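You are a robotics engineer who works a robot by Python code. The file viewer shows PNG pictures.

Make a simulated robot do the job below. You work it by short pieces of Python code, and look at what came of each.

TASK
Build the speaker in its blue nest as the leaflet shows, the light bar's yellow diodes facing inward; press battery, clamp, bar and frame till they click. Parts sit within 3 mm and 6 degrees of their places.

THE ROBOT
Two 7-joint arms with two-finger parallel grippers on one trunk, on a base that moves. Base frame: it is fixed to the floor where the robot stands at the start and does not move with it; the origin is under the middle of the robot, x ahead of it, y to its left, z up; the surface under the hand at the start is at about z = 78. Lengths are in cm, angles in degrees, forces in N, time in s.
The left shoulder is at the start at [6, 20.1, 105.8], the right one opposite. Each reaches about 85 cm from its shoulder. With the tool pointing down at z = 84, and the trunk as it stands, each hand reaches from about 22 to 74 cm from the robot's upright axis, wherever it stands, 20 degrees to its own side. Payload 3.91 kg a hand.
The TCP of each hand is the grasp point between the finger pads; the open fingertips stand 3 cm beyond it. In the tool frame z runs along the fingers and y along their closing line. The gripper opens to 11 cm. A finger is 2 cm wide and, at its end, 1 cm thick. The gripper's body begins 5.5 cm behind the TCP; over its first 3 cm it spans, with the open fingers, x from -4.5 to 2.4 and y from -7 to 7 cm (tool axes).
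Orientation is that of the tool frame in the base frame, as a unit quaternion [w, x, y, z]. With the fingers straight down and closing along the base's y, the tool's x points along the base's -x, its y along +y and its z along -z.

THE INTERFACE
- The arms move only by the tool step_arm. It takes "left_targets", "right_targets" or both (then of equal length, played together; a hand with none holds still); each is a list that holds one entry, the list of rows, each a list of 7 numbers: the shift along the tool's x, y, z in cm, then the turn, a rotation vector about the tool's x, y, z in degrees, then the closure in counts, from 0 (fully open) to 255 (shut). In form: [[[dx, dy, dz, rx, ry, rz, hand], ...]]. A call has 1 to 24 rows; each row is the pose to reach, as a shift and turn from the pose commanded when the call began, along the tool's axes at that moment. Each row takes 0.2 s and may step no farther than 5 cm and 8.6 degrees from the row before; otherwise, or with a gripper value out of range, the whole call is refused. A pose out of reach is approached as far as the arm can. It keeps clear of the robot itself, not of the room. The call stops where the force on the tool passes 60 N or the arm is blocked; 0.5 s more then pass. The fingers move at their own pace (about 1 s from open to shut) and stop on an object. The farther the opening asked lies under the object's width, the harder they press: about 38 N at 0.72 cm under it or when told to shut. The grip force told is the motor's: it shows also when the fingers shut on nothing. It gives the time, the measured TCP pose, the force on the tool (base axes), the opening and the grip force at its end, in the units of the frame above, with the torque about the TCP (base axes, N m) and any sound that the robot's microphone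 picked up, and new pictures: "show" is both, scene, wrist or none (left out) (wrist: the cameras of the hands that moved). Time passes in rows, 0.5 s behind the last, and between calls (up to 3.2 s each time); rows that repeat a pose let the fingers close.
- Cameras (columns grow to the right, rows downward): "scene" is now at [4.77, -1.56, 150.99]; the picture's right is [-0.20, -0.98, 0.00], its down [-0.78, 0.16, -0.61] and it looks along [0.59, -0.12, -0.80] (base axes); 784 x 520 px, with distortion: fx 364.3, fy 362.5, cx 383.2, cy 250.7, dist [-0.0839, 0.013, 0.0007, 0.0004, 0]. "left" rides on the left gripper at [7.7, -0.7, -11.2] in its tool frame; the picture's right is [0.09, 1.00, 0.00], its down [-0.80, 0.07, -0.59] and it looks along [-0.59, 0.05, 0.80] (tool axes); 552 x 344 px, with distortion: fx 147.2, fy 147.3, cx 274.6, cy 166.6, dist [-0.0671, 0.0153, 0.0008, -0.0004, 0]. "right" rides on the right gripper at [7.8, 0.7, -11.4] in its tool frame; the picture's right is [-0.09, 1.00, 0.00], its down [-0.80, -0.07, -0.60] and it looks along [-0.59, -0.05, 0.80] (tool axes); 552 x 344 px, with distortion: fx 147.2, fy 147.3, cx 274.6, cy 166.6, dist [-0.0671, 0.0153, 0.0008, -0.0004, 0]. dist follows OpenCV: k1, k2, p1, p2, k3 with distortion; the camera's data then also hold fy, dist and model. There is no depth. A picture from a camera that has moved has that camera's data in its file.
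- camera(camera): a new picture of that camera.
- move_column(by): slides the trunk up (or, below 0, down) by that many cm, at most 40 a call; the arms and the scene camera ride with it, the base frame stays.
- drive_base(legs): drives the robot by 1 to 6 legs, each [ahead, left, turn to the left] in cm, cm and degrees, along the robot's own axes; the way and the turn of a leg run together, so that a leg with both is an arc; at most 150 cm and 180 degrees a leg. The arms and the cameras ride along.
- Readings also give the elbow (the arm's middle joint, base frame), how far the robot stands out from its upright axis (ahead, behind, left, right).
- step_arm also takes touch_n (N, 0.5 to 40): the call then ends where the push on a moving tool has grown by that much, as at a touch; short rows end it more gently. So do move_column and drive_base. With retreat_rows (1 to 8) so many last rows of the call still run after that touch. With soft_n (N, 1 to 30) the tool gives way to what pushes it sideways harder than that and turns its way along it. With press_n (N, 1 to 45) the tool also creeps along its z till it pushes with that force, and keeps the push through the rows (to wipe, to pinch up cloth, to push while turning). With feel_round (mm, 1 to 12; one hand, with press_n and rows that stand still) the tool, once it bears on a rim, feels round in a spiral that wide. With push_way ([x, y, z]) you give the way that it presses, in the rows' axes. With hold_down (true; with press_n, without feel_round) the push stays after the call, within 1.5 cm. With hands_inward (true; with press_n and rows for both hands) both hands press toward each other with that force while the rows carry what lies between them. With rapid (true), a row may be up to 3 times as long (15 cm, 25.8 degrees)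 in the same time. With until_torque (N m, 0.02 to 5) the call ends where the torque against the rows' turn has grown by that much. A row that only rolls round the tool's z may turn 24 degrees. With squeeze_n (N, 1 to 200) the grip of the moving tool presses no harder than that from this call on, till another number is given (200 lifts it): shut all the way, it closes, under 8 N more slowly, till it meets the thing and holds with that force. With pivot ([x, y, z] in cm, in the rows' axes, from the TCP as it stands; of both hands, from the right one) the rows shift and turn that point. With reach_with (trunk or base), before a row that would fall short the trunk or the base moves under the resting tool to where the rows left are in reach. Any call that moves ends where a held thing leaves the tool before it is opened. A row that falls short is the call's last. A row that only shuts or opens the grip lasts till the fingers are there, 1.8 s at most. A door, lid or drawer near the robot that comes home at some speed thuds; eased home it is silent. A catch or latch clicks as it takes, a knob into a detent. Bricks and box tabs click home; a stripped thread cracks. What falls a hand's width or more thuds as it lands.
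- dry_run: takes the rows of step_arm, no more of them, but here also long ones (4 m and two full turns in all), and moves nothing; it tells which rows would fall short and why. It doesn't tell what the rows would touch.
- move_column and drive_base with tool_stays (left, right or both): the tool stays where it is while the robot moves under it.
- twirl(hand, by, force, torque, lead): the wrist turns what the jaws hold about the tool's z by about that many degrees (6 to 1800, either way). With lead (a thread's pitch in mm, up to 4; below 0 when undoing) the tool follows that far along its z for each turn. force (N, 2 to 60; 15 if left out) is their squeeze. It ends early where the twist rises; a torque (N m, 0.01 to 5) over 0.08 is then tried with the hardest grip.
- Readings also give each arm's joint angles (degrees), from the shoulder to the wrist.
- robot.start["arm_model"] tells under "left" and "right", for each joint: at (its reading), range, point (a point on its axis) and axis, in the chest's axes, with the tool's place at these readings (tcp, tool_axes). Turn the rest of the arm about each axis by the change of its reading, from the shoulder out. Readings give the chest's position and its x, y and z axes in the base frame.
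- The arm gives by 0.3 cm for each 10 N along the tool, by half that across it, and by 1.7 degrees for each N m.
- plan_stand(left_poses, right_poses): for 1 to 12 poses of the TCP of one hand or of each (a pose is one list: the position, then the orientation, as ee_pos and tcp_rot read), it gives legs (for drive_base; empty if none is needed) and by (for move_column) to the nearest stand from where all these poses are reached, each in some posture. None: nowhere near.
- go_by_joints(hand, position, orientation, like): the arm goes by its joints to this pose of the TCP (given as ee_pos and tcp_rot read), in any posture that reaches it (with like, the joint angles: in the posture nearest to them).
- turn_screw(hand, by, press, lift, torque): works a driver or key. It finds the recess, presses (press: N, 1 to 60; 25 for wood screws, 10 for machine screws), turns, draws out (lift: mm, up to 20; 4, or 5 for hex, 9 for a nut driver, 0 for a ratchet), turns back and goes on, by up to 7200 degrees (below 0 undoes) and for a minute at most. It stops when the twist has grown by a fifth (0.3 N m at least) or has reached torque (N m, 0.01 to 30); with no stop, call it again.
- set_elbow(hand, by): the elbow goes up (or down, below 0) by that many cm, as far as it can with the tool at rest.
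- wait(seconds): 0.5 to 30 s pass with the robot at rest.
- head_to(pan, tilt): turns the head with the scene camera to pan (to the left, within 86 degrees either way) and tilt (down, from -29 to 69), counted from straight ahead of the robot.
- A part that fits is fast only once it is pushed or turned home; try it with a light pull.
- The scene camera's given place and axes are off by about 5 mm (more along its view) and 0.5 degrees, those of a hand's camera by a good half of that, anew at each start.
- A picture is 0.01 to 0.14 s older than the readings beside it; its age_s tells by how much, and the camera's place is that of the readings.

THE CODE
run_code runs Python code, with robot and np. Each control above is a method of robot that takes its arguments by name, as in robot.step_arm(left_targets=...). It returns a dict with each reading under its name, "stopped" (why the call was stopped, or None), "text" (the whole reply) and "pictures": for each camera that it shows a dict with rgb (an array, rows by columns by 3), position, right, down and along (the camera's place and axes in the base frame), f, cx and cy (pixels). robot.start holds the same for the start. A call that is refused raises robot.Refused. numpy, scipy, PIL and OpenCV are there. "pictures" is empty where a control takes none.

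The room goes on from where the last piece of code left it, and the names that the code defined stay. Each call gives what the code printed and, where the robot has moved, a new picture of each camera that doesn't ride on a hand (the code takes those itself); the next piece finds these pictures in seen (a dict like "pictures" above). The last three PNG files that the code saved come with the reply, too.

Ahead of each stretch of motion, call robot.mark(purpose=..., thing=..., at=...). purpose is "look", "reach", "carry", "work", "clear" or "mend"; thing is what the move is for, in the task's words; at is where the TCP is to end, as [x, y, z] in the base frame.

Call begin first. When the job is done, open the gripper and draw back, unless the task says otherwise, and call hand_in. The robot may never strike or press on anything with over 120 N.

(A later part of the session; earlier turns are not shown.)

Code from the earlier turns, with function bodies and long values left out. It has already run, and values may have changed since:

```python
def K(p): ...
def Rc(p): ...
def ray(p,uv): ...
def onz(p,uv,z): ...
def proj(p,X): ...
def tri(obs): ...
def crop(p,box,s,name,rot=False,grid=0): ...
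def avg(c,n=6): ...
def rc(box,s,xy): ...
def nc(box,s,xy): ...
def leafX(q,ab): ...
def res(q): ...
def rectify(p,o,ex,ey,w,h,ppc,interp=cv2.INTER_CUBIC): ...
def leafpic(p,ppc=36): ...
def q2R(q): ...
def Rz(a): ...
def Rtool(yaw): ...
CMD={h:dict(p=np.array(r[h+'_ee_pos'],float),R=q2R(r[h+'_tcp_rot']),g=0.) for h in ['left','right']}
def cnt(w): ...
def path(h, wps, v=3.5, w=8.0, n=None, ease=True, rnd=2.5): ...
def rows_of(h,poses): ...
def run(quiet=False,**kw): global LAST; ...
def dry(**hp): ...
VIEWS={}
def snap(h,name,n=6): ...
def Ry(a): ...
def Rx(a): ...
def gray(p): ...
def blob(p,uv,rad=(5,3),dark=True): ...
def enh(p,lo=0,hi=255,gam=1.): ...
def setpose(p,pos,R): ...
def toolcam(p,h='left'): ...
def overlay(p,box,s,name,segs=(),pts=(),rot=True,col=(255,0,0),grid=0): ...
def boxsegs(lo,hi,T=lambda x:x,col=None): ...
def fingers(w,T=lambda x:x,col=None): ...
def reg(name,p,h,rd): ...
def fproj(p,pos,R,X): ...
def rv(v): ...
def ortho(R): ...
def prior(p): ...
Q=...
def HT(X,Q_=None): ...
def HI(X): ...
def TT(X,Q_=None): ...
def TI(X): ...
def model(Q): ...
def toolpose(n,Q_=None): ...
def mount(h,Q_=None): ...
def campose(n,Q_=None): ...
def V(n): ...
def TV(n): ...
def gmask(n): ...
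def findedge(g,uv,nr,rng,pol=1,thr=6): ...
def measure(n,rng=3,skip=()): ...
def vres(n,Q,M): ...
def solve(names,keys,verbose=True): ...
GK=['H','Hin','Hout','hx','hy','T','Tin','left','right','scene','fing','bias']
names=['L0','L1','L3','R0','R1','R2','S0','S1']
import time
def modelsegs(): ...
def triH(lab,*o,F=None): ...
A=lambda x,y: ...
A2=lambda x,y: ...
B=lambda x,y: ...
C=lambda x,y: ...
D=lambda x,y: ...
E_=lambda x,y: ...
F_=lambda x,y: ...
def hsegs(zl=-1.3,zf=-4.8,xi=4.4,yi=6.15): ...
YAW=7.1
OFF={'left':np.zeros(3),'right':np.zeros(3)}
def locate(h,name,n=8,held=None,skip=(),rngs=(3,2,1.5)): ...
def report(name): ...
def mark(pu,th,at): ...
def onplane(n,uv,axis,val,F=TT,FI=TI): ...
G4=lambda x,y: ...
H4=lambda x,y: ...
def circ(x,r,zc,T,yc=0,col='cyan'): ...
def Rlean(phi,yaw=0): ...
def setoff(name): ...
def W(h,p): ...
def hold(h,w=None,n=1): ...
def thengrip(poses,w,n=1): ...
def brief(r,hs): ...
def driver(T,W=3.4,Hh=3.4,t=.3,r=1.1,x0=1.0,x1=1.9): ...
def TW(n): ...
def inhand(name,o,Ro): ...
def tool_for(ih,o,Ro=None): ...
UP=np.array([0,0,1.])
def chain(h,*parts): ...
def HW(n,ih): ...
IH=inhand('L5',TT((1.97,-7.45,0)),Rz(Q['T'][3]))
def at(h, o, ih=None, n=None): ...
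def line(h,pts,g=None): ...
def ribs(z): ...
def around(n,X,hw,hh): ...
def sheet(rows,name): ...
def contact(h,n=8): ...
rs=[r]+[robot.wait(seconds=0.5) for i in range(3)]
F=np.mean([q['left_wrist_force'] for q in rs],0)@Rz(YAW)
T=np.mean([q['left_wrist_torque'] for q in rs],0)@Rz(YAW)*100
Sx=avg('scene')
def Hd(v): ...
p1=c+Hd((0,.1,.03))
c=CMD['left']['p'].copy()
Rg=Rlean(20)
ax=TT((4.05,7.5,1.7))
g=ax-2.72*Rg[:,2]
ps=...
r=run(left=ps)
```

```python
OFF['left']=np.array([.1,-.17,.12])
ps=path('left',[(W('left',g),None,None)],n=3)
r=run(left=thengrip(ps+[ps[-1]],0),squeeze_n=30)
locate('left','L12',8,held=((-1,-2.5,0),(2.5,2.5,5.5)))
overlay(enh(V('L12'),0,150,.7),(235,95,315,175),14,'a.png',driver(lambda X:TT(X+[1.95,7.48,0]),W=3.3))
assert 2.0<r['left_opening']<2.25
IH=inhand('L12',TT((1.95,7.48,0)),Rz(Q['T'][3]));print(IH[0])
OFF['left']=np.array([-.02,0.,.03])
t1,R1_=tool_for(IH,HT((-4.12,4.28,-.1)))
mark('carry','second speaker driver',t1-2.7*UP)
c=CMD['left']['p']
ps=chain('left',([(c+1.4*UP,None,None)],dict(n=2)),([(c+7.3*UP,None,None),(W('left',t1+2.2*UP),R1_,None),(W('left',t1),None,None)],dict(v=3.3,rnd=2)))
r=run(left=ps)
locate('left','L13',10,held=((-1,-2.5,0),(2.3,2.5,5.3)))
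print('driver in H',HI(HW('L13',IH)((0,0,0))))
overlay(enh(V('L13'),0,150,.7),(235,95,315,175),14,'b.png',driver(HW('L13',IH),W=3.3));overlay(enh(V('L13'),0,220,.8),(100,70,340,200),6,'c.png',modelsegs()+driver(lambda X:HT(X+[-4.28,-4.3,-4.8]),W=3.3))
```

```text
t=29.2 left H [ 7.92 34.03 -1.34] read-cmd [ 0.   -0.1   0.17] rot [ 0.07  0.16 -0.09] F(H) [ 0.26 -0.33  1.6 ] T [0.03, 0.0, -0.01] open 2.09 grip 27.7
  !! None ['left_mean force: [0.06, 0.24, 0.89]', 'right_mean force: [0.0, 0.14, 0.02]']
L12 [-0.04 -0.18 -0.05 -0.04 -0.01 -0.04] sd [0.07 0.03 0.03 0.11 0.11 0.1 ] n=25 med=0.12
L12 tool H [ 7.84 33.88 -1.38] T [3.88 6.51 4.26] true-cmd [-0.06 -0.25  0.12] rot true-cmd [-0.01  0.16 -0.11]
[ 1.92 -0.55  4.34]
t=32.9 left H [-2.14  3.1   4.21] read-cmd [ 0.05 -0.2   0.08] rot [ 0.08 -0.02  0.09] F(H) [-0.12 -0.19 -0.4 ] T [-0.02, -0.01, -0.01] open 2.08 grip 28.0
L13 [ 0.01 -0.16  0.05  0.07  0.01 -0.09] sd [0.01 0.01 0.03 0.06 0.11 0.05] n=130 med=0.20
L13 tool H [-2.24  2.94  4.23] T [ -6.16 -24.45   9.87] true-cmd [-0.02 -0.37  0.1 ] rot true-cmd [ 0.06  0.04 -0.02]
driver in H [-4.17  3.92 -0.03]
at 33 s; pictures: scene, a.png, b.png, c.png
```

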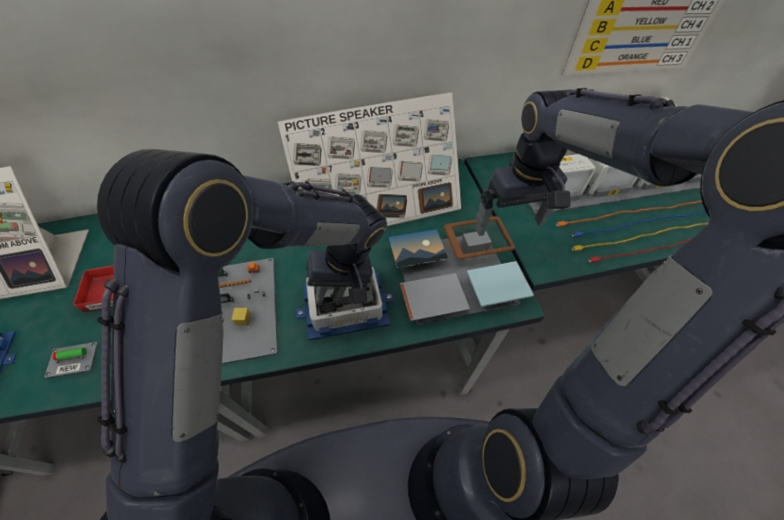

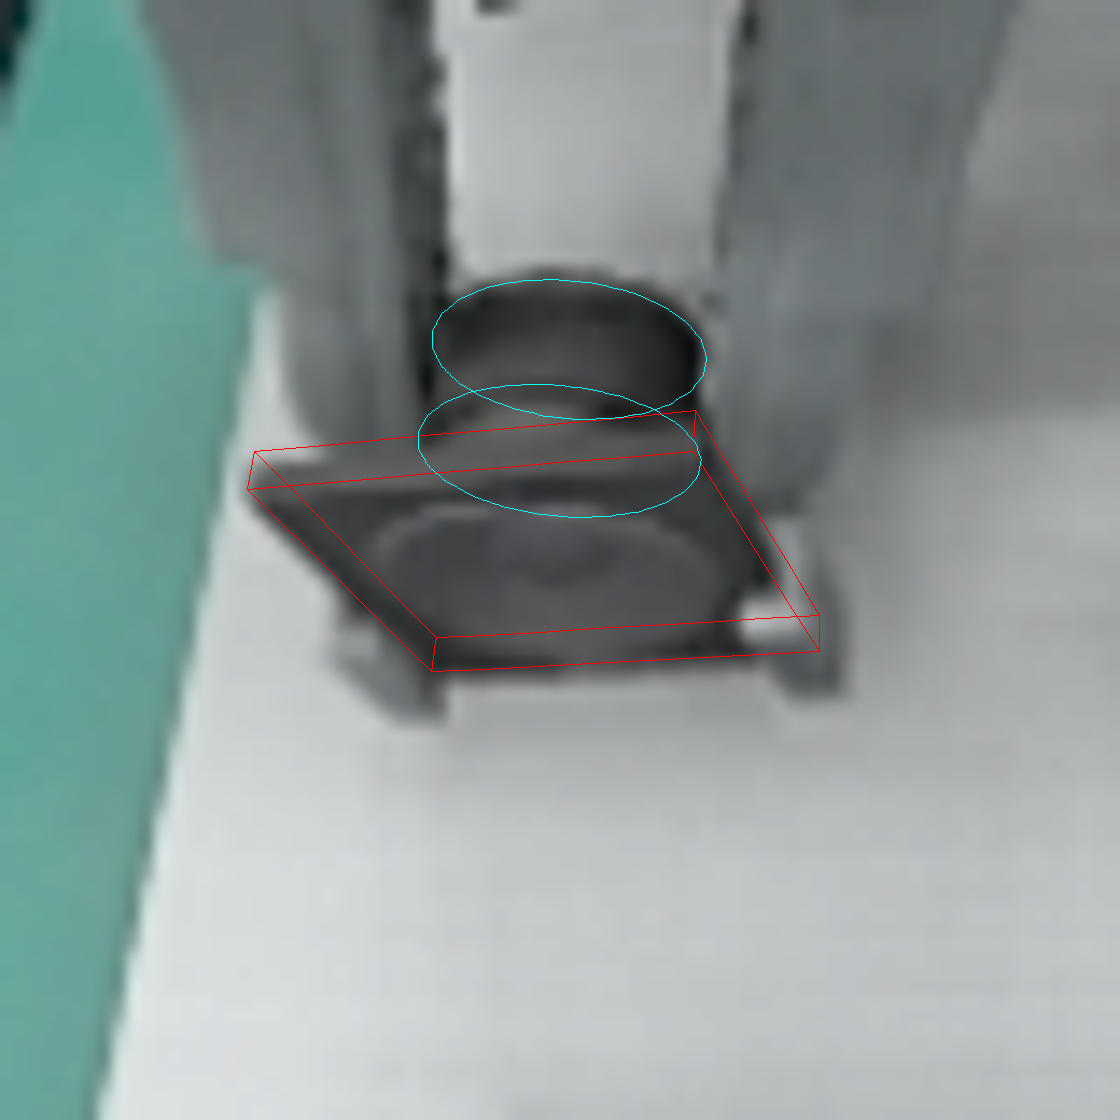

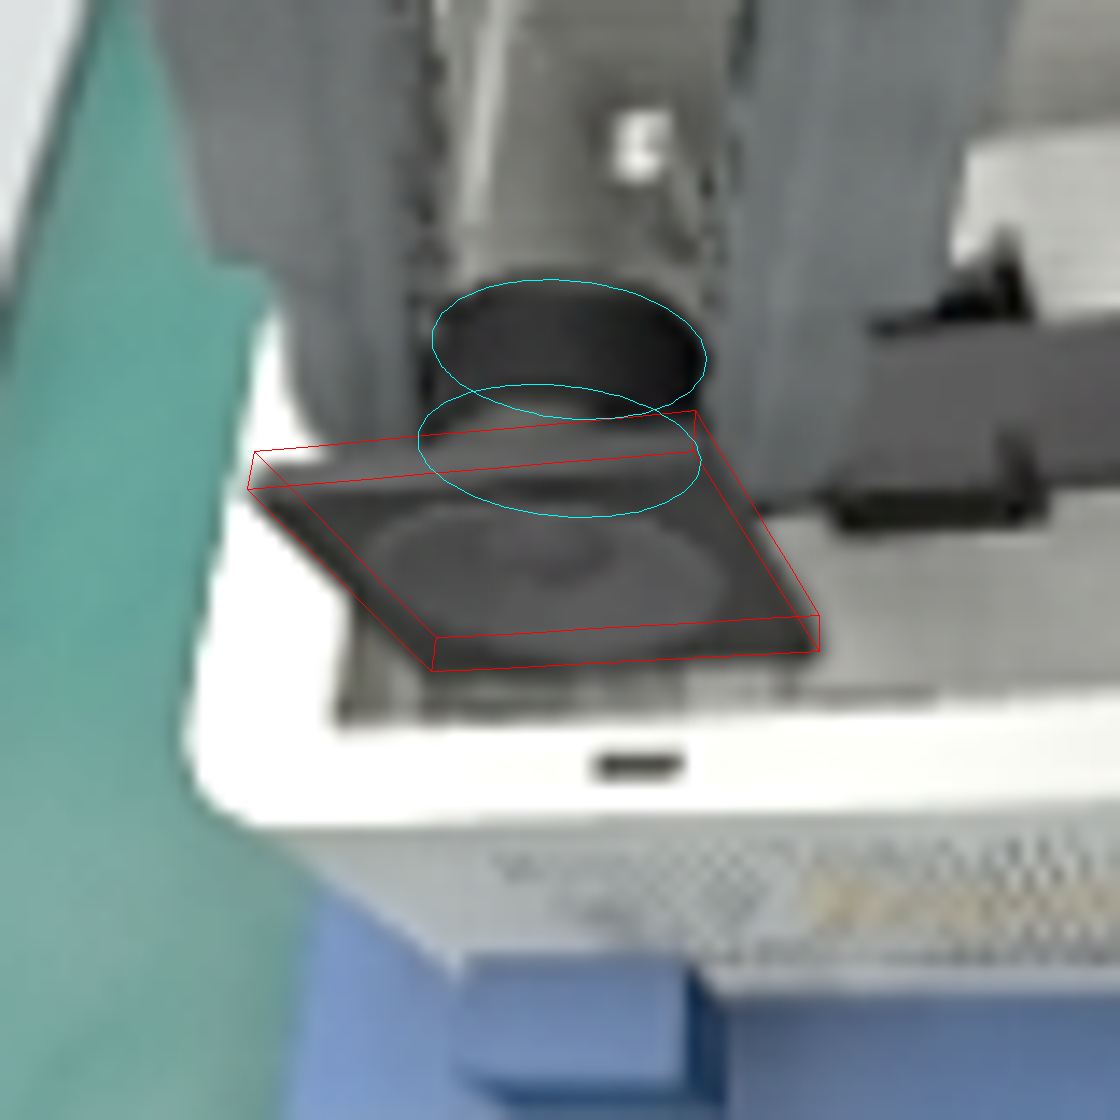

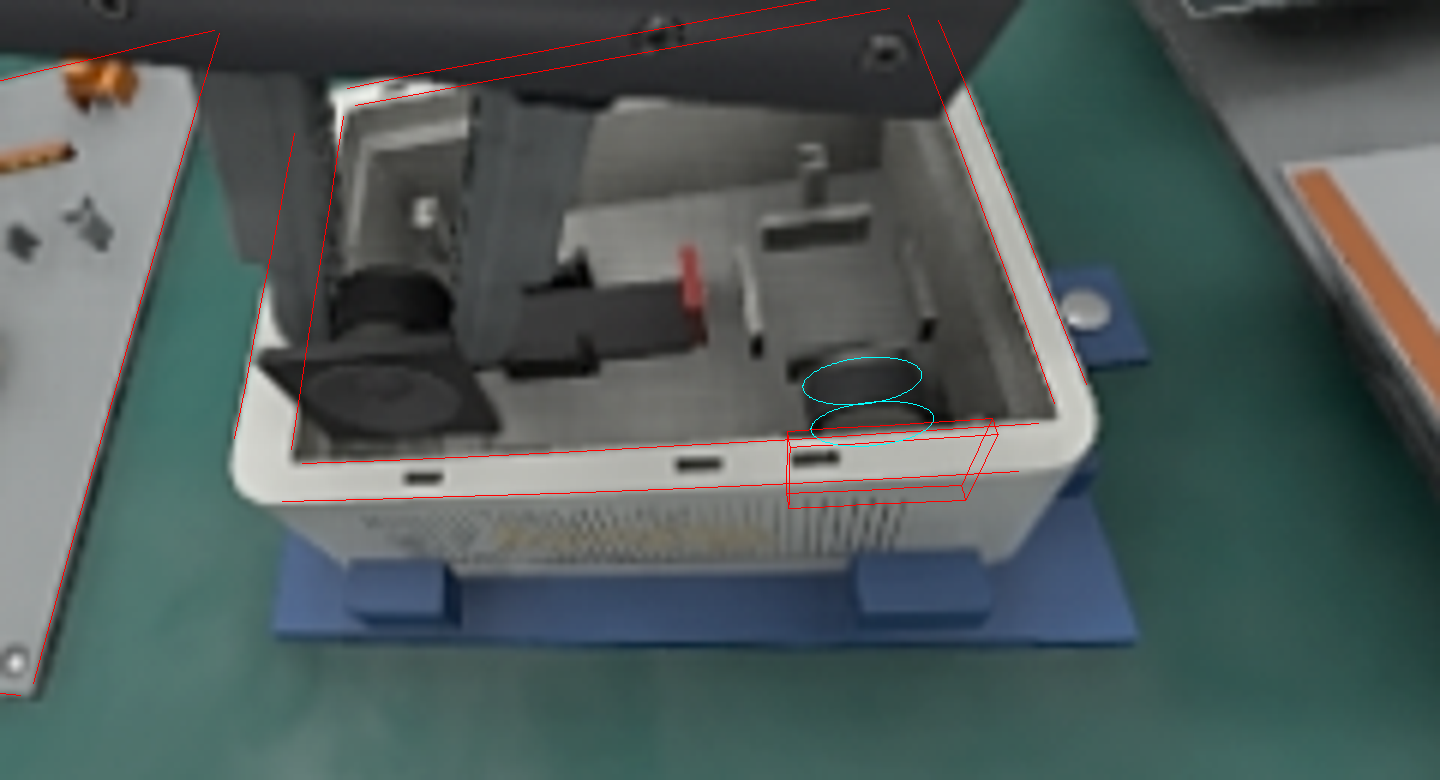

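```python
for n in ['L8','L9']: names.remove(n)
t0=time.time();solve(names,GK,True);print(time.time()-t0)
IH=(IH[0]+np.array([.06,0,0]),IH[1])
report('L13');print('driver in H',HI(HW('L13',IH)((0,0,0))))
J=lambda x,y:('L13',rc((100,70,340,200),6,(x,y)))
triH('ledge inner FL',J(371,152),A2(470,152))
overlay(enh(V('L13'),20,160),(135,105,310,195),9,'a.png',hsegs(-1.0,xi=4.1))
crop(enh(V('L13'),20,160),(135,105,310,195),9,'b.png',rot=True)
```

```text
H [55.49 -9.57 83.97  7.11] sd [0.05 0.03 0.08 0.08] 
Hin [4.68 6.48] sd [0.01 0.01] 
Hout [ 5.37 -5.41  7.79 -6.99] sd [0.01 0.01 0.01 0.01] 
hx [5.03] sd [0.01] 
hy [ 5.19  0.39 -4.44  3.71 -1.09 -2.9 ] sd [0.02 0.02 0.03 0.01 0.01 0.02] 
T [56.03 18.12 78.34  7.06] sd [0.06 0.04 0.08 0.09] 
Tin [12.43 11.44] sd [0.02 0.02] 
left [ 0.6   0.08 -0.51  0.19 -0.21 -0.13] sd [0.05 0.02 0.07 0.06 0.06 0.08] 
right [-0.06  0.14  0.09  0.3  -0.04  0.29] sd [0.06 0.04 0.08 0.09 0.11 0.1 ] 
scene [ 0.23  0.08  1.06 -0.1  -0.09  0.11] sd [0.17 0.17 0.15 0.14 0.15 0.12] 
fing [0.99 2.95 0.04] sd [0.03 0.07 0.02] 
bias [0.18 0.37 0.29] sd [0.03 0.03 0.03] 
L0 [-0.08  0.09  0.06 -0.12 -0.06  0.01] sd [0.08 0.06 0.07 0.08 0.13 0.07] n=276 med=0.19
L1 [-0.    0.05  0.09 -0.   -0.02 -0.02] sd [0.06 0.05 0.05 0.07 0.1  0.06] n=288 med=0.15
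L3 [ 0.06 -0.01  0.04 -0.07  0.04  0.05] sd [0.04 0.03 0.03 0.06 0.09 0.05] n=268 med=0.21
R0 [ 0.09  0.11 -0.05 -0.    0.02  0.09] sd [0.07 0.06 0.09 0.11 0.13 0.11] n=180 med=0.26
R1 [-0.01  0.08 -0.05 -0.01 -0.01 -0.04] sd [0.06 0.05 0.07 0.09 0.1  0.09] n=251 med=0.17
R2 [ 0.02 -0.04 -0.02 -0.06 -0.02 -0.08] sd [0.06 0.06 0.07 0.09 0.1  0.09] n=238 med=0.30
S0 [-0.01 -0.01 -0.02  0.02 -0.02 -0.02] sd [0.11 0.12 0.11 0.11 0.12 0.11] n=238 med=0.16
S1 [ 0.01 -0.01 -0.01 -0.    0.01  0.01] sd [0.08 0.08 0.08 0.1  0.1  0.1 ] n=281 med=0.13
L4 [ 0.05 -0.03  0.06 -0.03 -0.05  0.05] sd [0.04 0.04 0.03 0.08 0.09 0.07] n=124 med=0.20
L5 [ 0.01  0.08 -0.03  0.08  0.    0.04] sd [0.04 0.04 0.03 0.05 0.09 0.08] n=144 med=0.19
L6 [-0.02 -0.04 -0.05  0.06  0.02  0.05] sd [0.04 0.04 0.05 0.09 0.1  0.07] n=95 med=0.25
L7 [-0.02  0.02 -0.02 -0.02 -0.02 -0.03] sd [0.04 0.04 0.05 0.08 0.1  0.09] n=73 med=0.15
L10 [-0.08  0.05  0.   -0.04  0.03  0.01] sd [0.03 0.04 0.04 0.07 0.1  0.08] n=93 med=0.17
L11 [-0.03 -0.04  0.   -0.01  0.01 -0.02] sd [0.07 0.05 0.04 0.11 0.11 0.1 ] n=31 med=0.06
L12 [-0.03 -0.09 -0.04 -0.01 -0.   -0.02] sd [0.07 0.05 0.04 0.11 0.11 0.1 ] n=25 med=0.11
L13 [ 0.03 -0.09  0.05  0.06  0.   -0.06] sd [0.03 0.04 0.04 0.07 0.11 0.06] n=130 med=0.16
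6.871459722518921
L13 tool H [-2.21  2.99  4.13] T [ -6.16 -24.43   9.76] true-cmd [-0.   -0.29  0.1 ] rot true-cmd [0.05 0.04 0.  ]
driver in H [-4.21  3.97 -0.12]
ledge inner FL [ 4.02  6.07 -1.09] [[-0.2, 0.1], [0.3, -0.0]]
at 33 s; pictures: a.png, b.png
```

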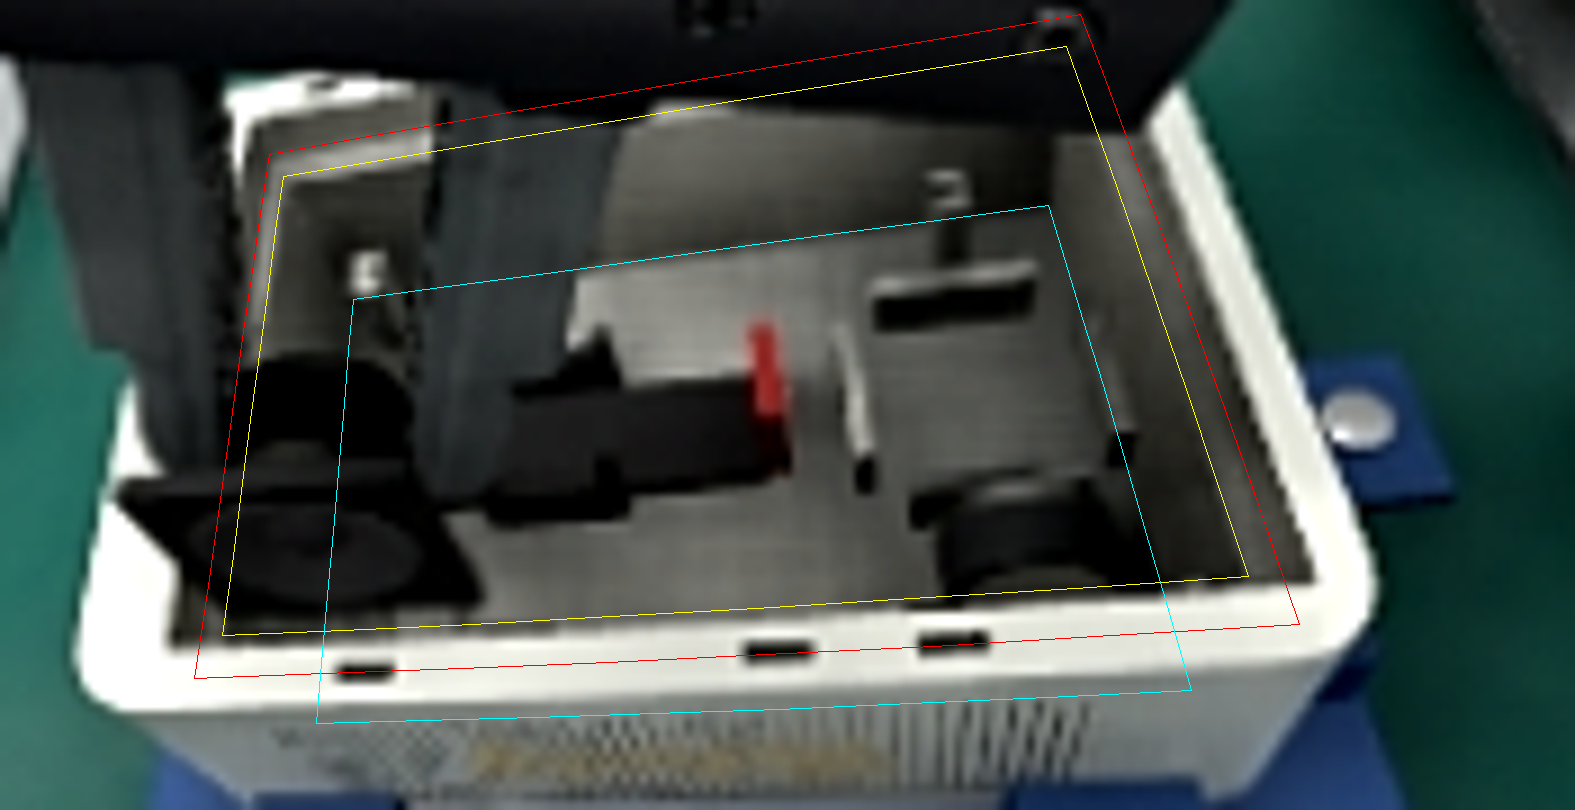

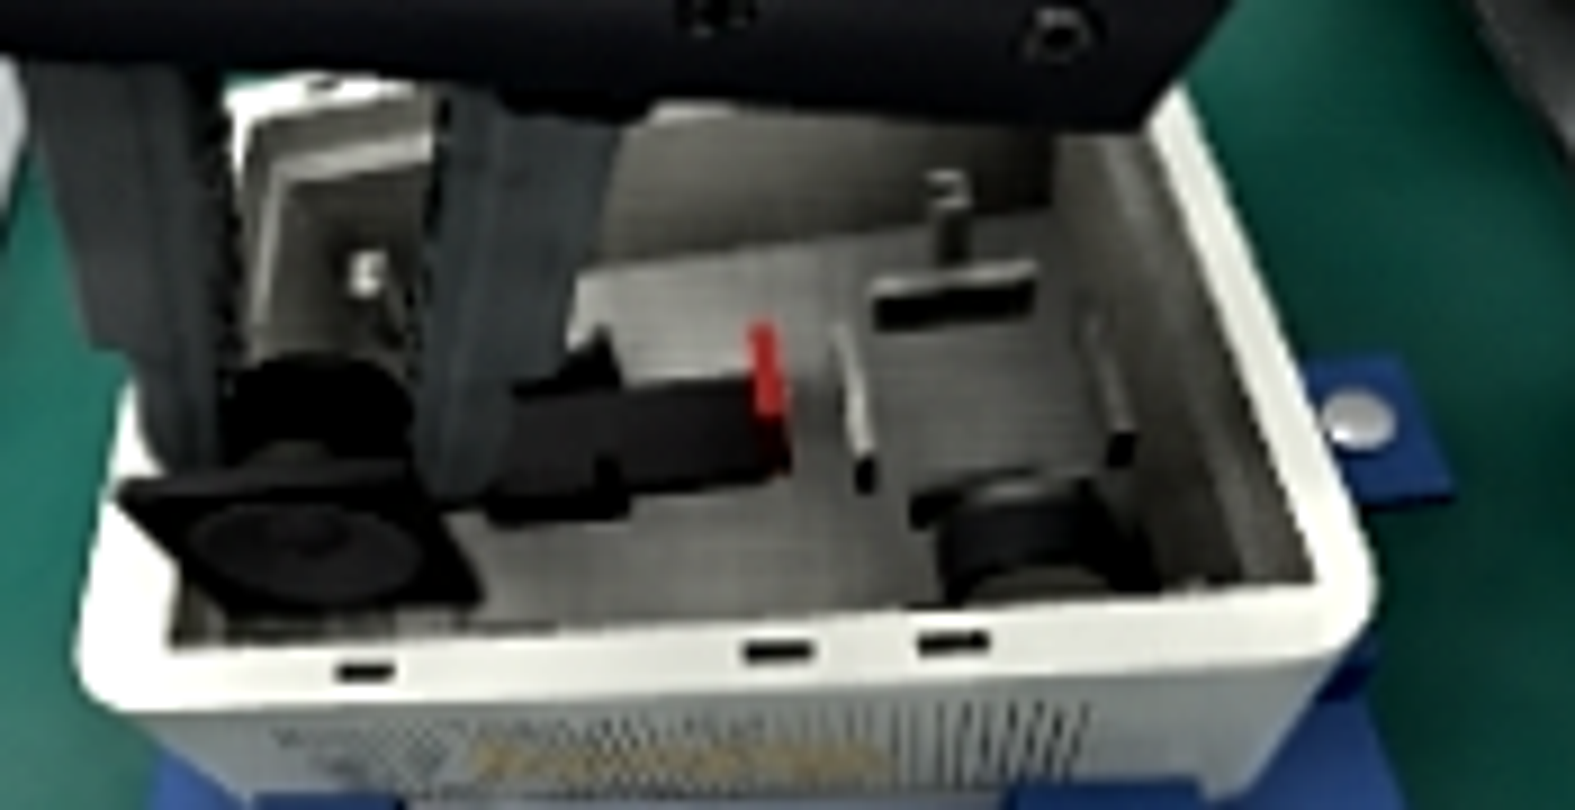

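```python
IH=inhand('L12',TT((1.91,7.48,0)),Rz(Q['T'][3]));print(IH[0],'driver in H',HI(HW('L13',IH)((0,0,0))))
overlay(enh(V('L13'),0,150,.7),(235,95,315,175),10,'b.png',driver(HW('L13',IH),W=3.3))
ps=line('left',[at('left',o) for o in [(-4.2,4.16,-.55),(-4.2,4.26,-1.0),(-4.25,4.26,-1.4),(-4.36,4.26,-1.75),(-4.36,4.26,-2.0),(-4.36,4.26,-2.25),(-4.36,4.25,-2.5),(-4.35,4.22,-2.72)]])
r=run(left=ps,touch_n=5)
locate('left','L14',8,held=((-1,-2.5,0),(2.3,2.5,5.3)))
print('driver in H',HI(HW('L14',IH)((0,0,0))))
overlay(enh(V('L14'),0,200,.7),(235,95,315,175),10,'a.png',driver(HW('L14',IH),W=3.3))
```

```text
[ 1.98 -0.54  4.23] driver in H [-4.2   3.93 -0.02]
t=34.6 left H [-2.34  3.5   2.41] read-cmd [-0.01 -0.07  1.08] rot [ 0.08  0.   -0.03] F(H) [-0.16  0.32  0.  ] T [-0.03, -0.02, 0.04] open 2.08 grip 28.2
  !! stopped in row 6 (left hand): the force on the tool changed by as much as was asked; the commanded pose now lies on the row's line, as far along as the tool got ["stopped in row 6 (left hand): the force on the tool changed by as much as was asked; the commanded pose now lies on the row's line, as far along as the tool got"]
L14 [ 0.03 -0.15  0.05  0.03 -0.01  0.06] sd [0.01 0.01 0.02 0.06 0.11 0.05] n=113 med=0.16
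L14 tool H [-2.31  3.38  2.42] T [ -6.26 -24.04   8.05] true-cmd [ 0.05 -0.12  0.  ] rot true-cmd [ 0.05  0.05 -0.03]
driver in H [-4.3   4.32 -1.74]
at 35 s; pictures: scene, b.png, a.png
```

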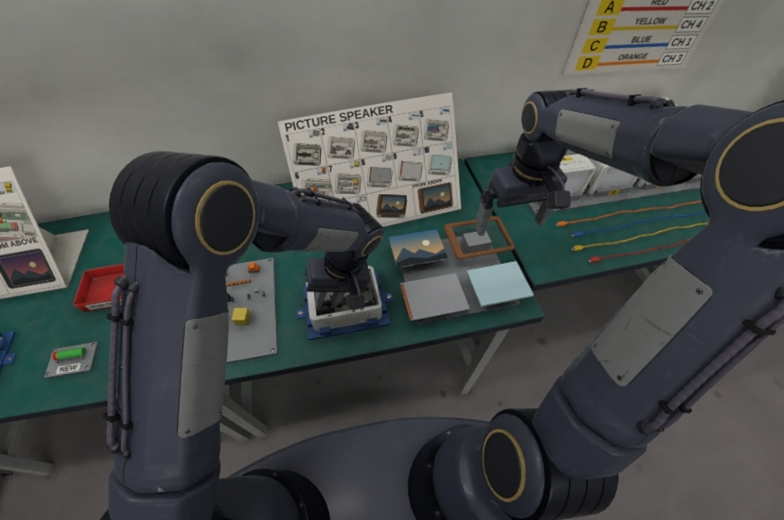

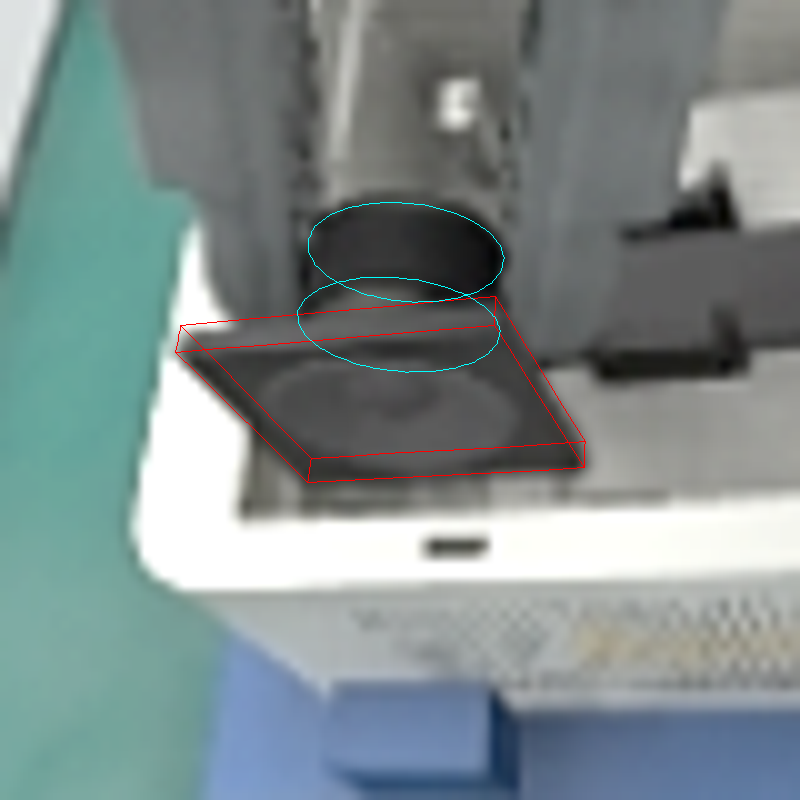

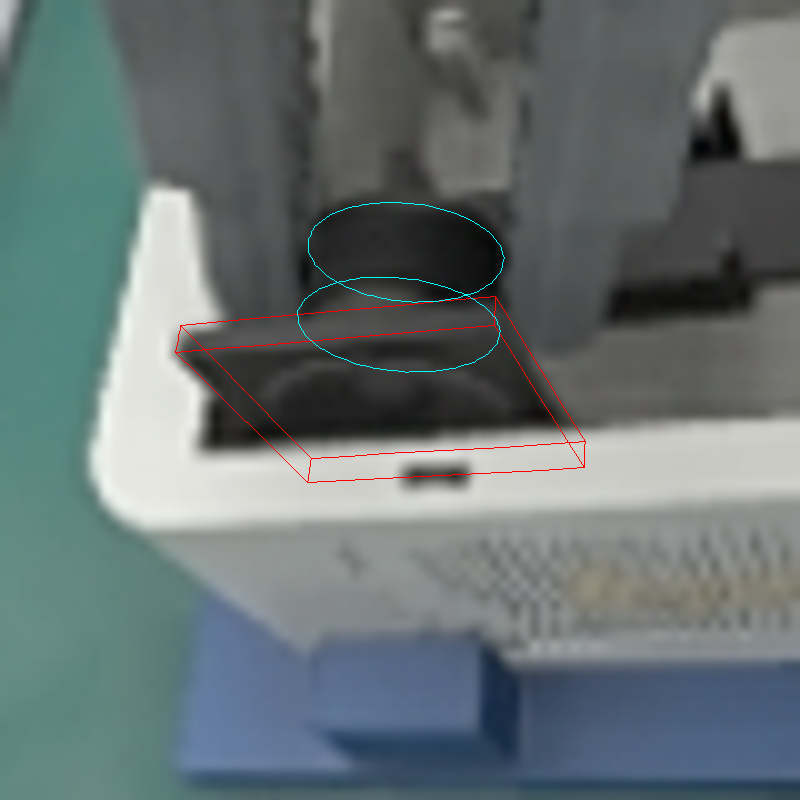

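```python
for n in ['L7','L10','L14']:
    w=VIEWS[n]['read']['left_opening']/2;s=1 if n=='L14' else -1
    print(n,HI(toolpose(n)[0]),'corner',HI(TW(n)((0,s*(w+1),3))))
ps=line('left',[at('left',o) for o in [(-4.35,4.2,-1.7),(-4.35,4.2,-1.95),(-4.35,4.2,-2.2),(-4.35,4.2,-2.45),(-4.33,4.2,-2.7)]])
r=run(left=ps,touch_n=5)
locate('left','L15',8,held=((-1,-2.5,0),(2.3,2.5,5.3)))
print('driver in H',HI(HW('L15',IH)((0,0,0))))
overlay(enh(V('L15'),0,200,.7),(235,95,315,175),10,'a.png',driver(HW('L15',IH),W=3.3))
```

```text
L7 [-2.16 -3.39  1.37] corner [-2.16 -6.34 -0.74]
L10 [-2.14 -3.18  1.33] corner [-2.14 -6.39 -0.7 ]
L14 [-2.31  3.38  2.42] corner [-2.31  6.32  0.3 ]
t=36.0 left H [-2.29  3.41  1.44] read-cmd [ 0.07  0.04 -0.01] rot [ 0.09 -0.2  -0.18] F(H) [1.79 1.39 1.5 ] T [0.06, -0.08, -0.01] open 2.08 grip 28.0
L15 [-0.02 -0.1   0.03  0.01  0.01  0.04] sd [0.01 0.01 0.02 0.05 0.1  0.04] n=111 med=0.13
L15 tool H [-2.32  3.28  1.46] T [ -6.26 -24.13   7.09] true-cmd [ 0.06 -0.09  0.  ] rot true-cmd [ 0.12 -0.19 -0.07]
driver in H [-4.29  4.23 -2.71]
at 36 s; pictures: scene, a.png
```

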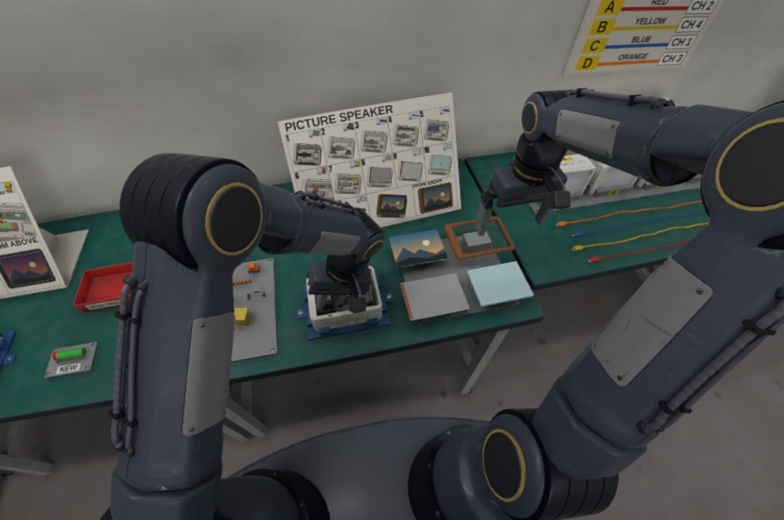

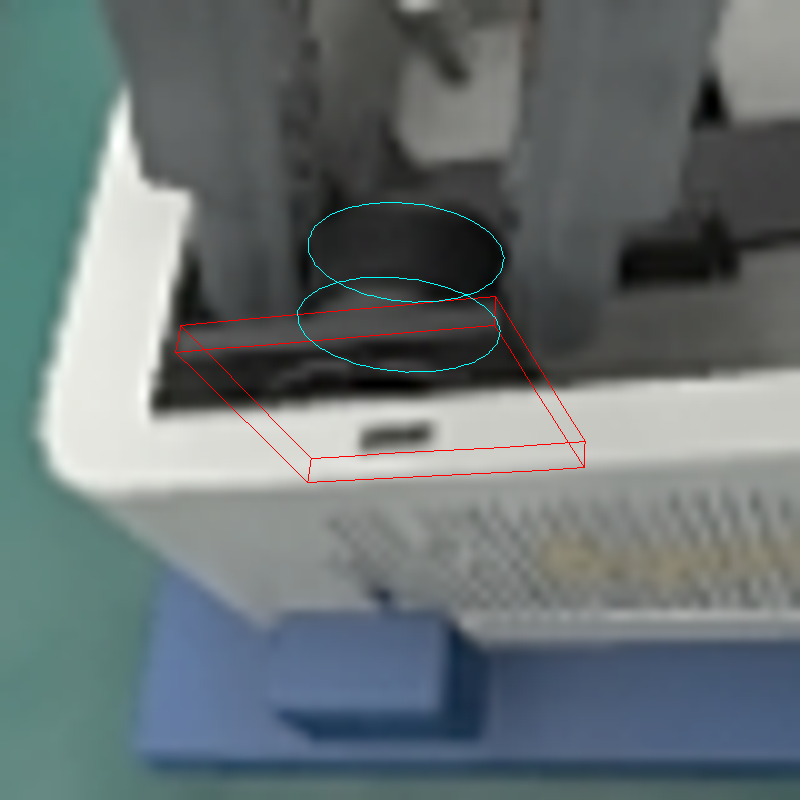

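```python
c=CMD['left']['p'].copy();p1=c+Hd((.04,-.09,0))
mark('clear','second speaker driver',p1+5*UP)
r=run(left=thengrip(line('left',[p1]),2.66))
locate('left','L16',6)
overlay(enh(V('L16'),0,120,.7),(235,105,315,175),14,'a.png',driver(lambda X:HT(X+[-4.28,4.28,-4.8]),W=3.3))
def radiator(T): return boxsegs((0,-2.1,0),(.3,2.1,3.35),T,'red')
sheet([[overlay(enh(V(n),0,150,.7),around(n,TT((2,0,1.7)),36,18),14,None,radiator(lambda X:TT(X+[1.93,0,0])))] for n in ['L11','L4']],'b.png')
```

```text
t=36.8 left H [-2.34  3.28  1.41] read-cmd [-0.01 -0.01 -0.04] rot [ 0.19 -0.06 -0.27] F(H) [-0.81 -0.    0.7 ] T [0.01, 0.0, -0.01] open 2.69 grip 0.0
L16 [ 0.04 -0.2   0.01  0.12 -0.    0.08] sd [0.01 0.01 0.02 0.05 0.1  0.04] n=129 med=0.24
L16 tool H [-2.36  3.03  1.4 ] T [ -6.31 -24.38   7.03] true-cmd [-0.   -0.26 -0.05] rot true-cmd [ 0.25 -0.05 -0.15]
at 37 s; pictures: scene, a.png, b.png
```

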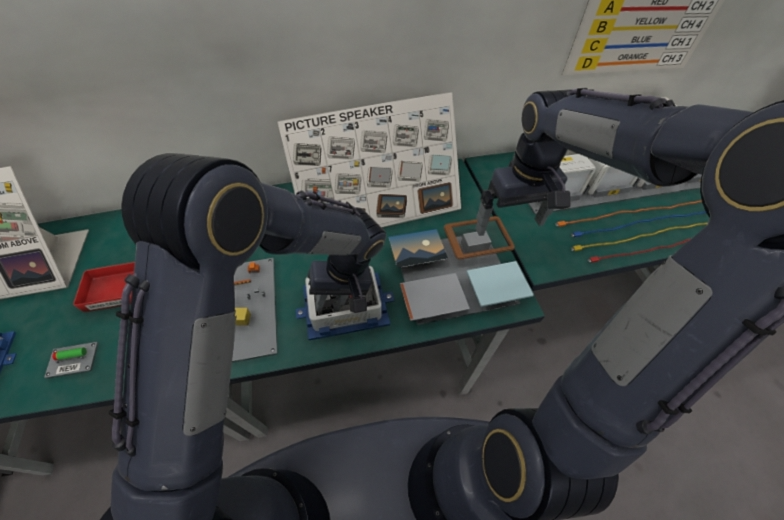

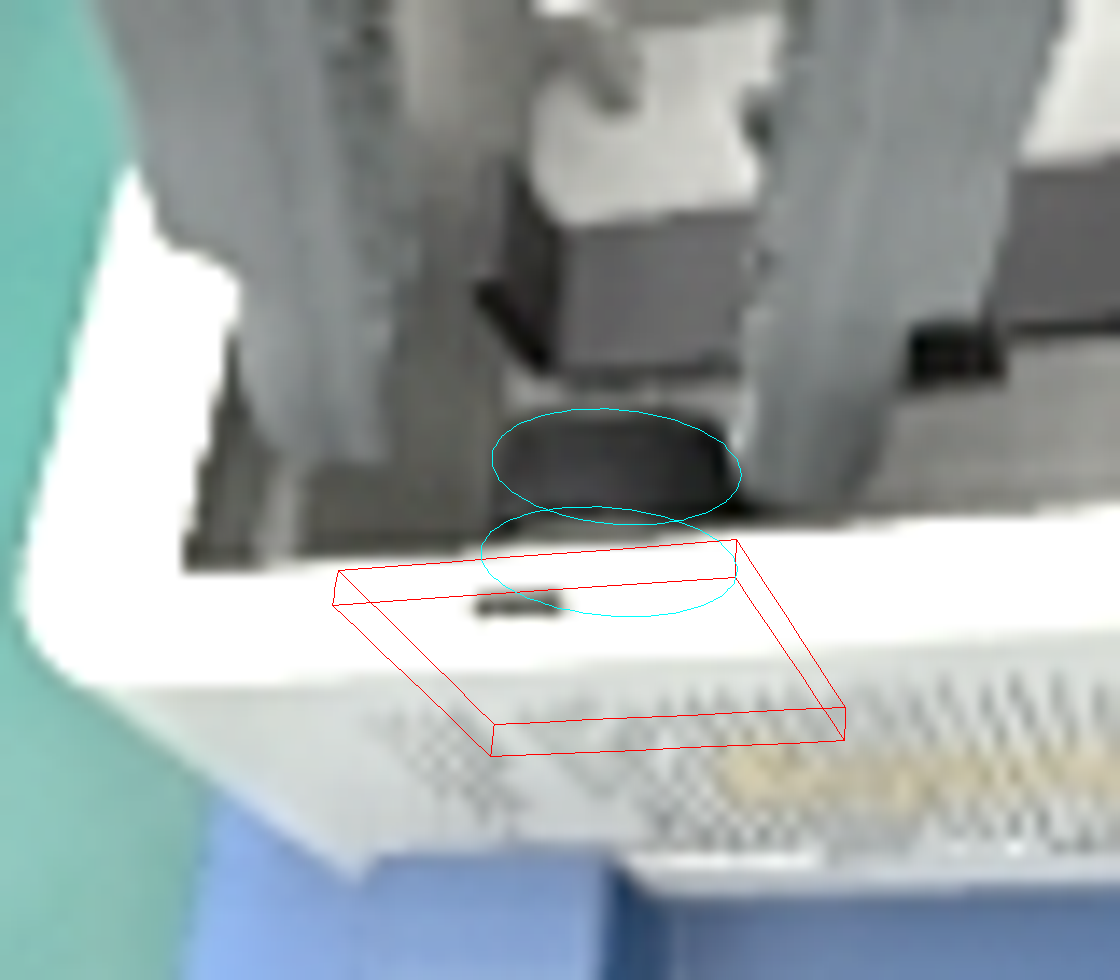

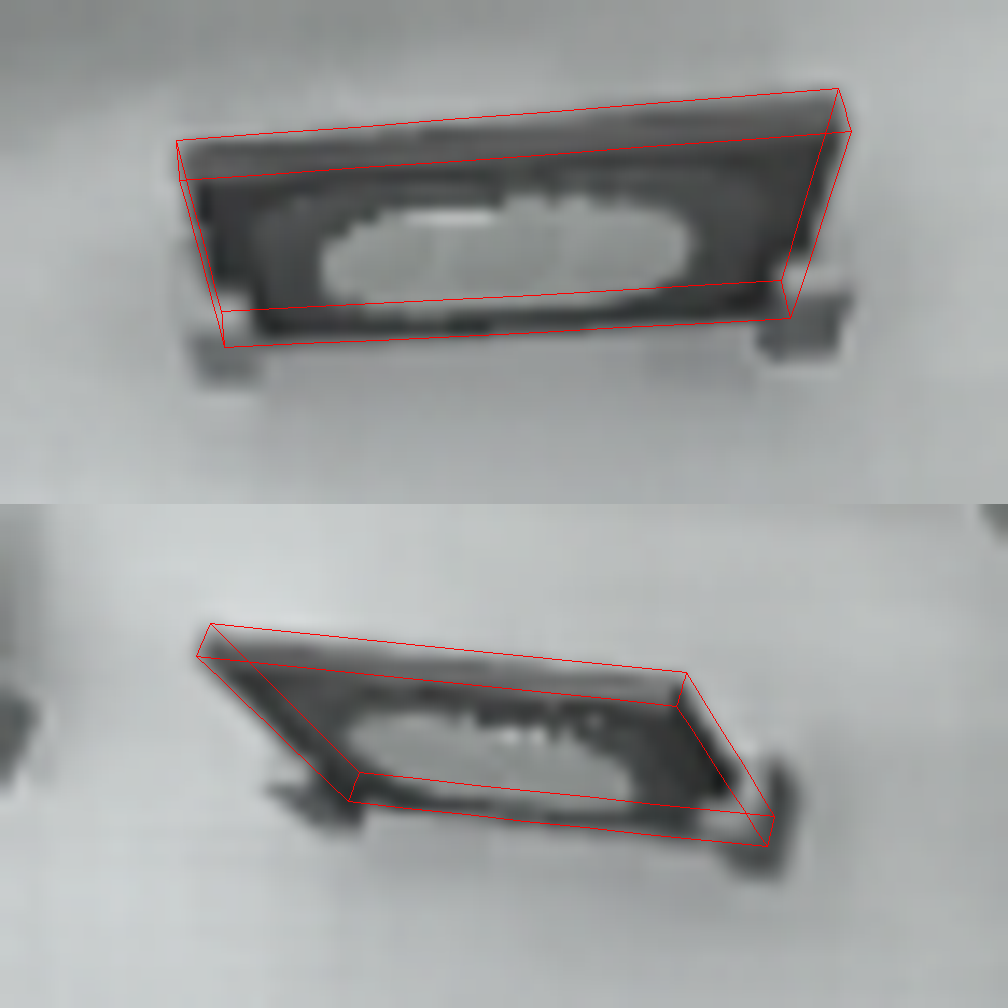

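```python
OFF['left']=np.array([.05,0.,0.])
c=CMD['left']['p'].copy()
mark('reach','passive radiator',TT((2.07,0.03,5.9)))
ps=chain('left',([(c+Hd((0,-.6,1.6)),None,None)],dict(n=1)),([(W('left',HT((-1.5,4,5.6))),Rlean(14,-12),None),(W('left',TT((2.07,-3,10.2))),Rlean(0,-80),1.8),(W('left',TT((2.07,0.03,7.6))),Rlean(0,-90),None)],dict(v=3.4,rnd=2)))
r=run(left=ps)
locate('left','L17',10);setoff('L17')
crop(V('L17'),(0,0,552,344),2,'a.png',rot=True)
overlay(enh(V('L17'),0,150,.7),(235,95,315,175),14,'b.png',radiator(lambda X:TT(X+[1.92,0,-.1]))+fingers(1.8,TW('L17'),'yellow'))
```

```text
t=40.2 left H [ 5.99 27.6   2.03] read-cmd [-0.01  0.16  0.06] rot [ 0.08  0.09 -0.13] F(H) [0.01 0.1  0.7 ] T [-0.01, 0.01, 0.01] open 1.77 grip 0.1
L17 [ 0.04  0.08 -0.04 -0.   -0.02 -0.01] sd [0.03 0.02 0.03 0.11 0.11 0.06] n=66 med=0.12
L17 tool H [ 6.01 27.65  2.02] T [2.05 0.24 7.65] true-cmd [0.   0.21 0.05] rot true-cmd [ 0.05  0.14 -0.11]
at 40 s; pictures: scene, a.png, b.png
```

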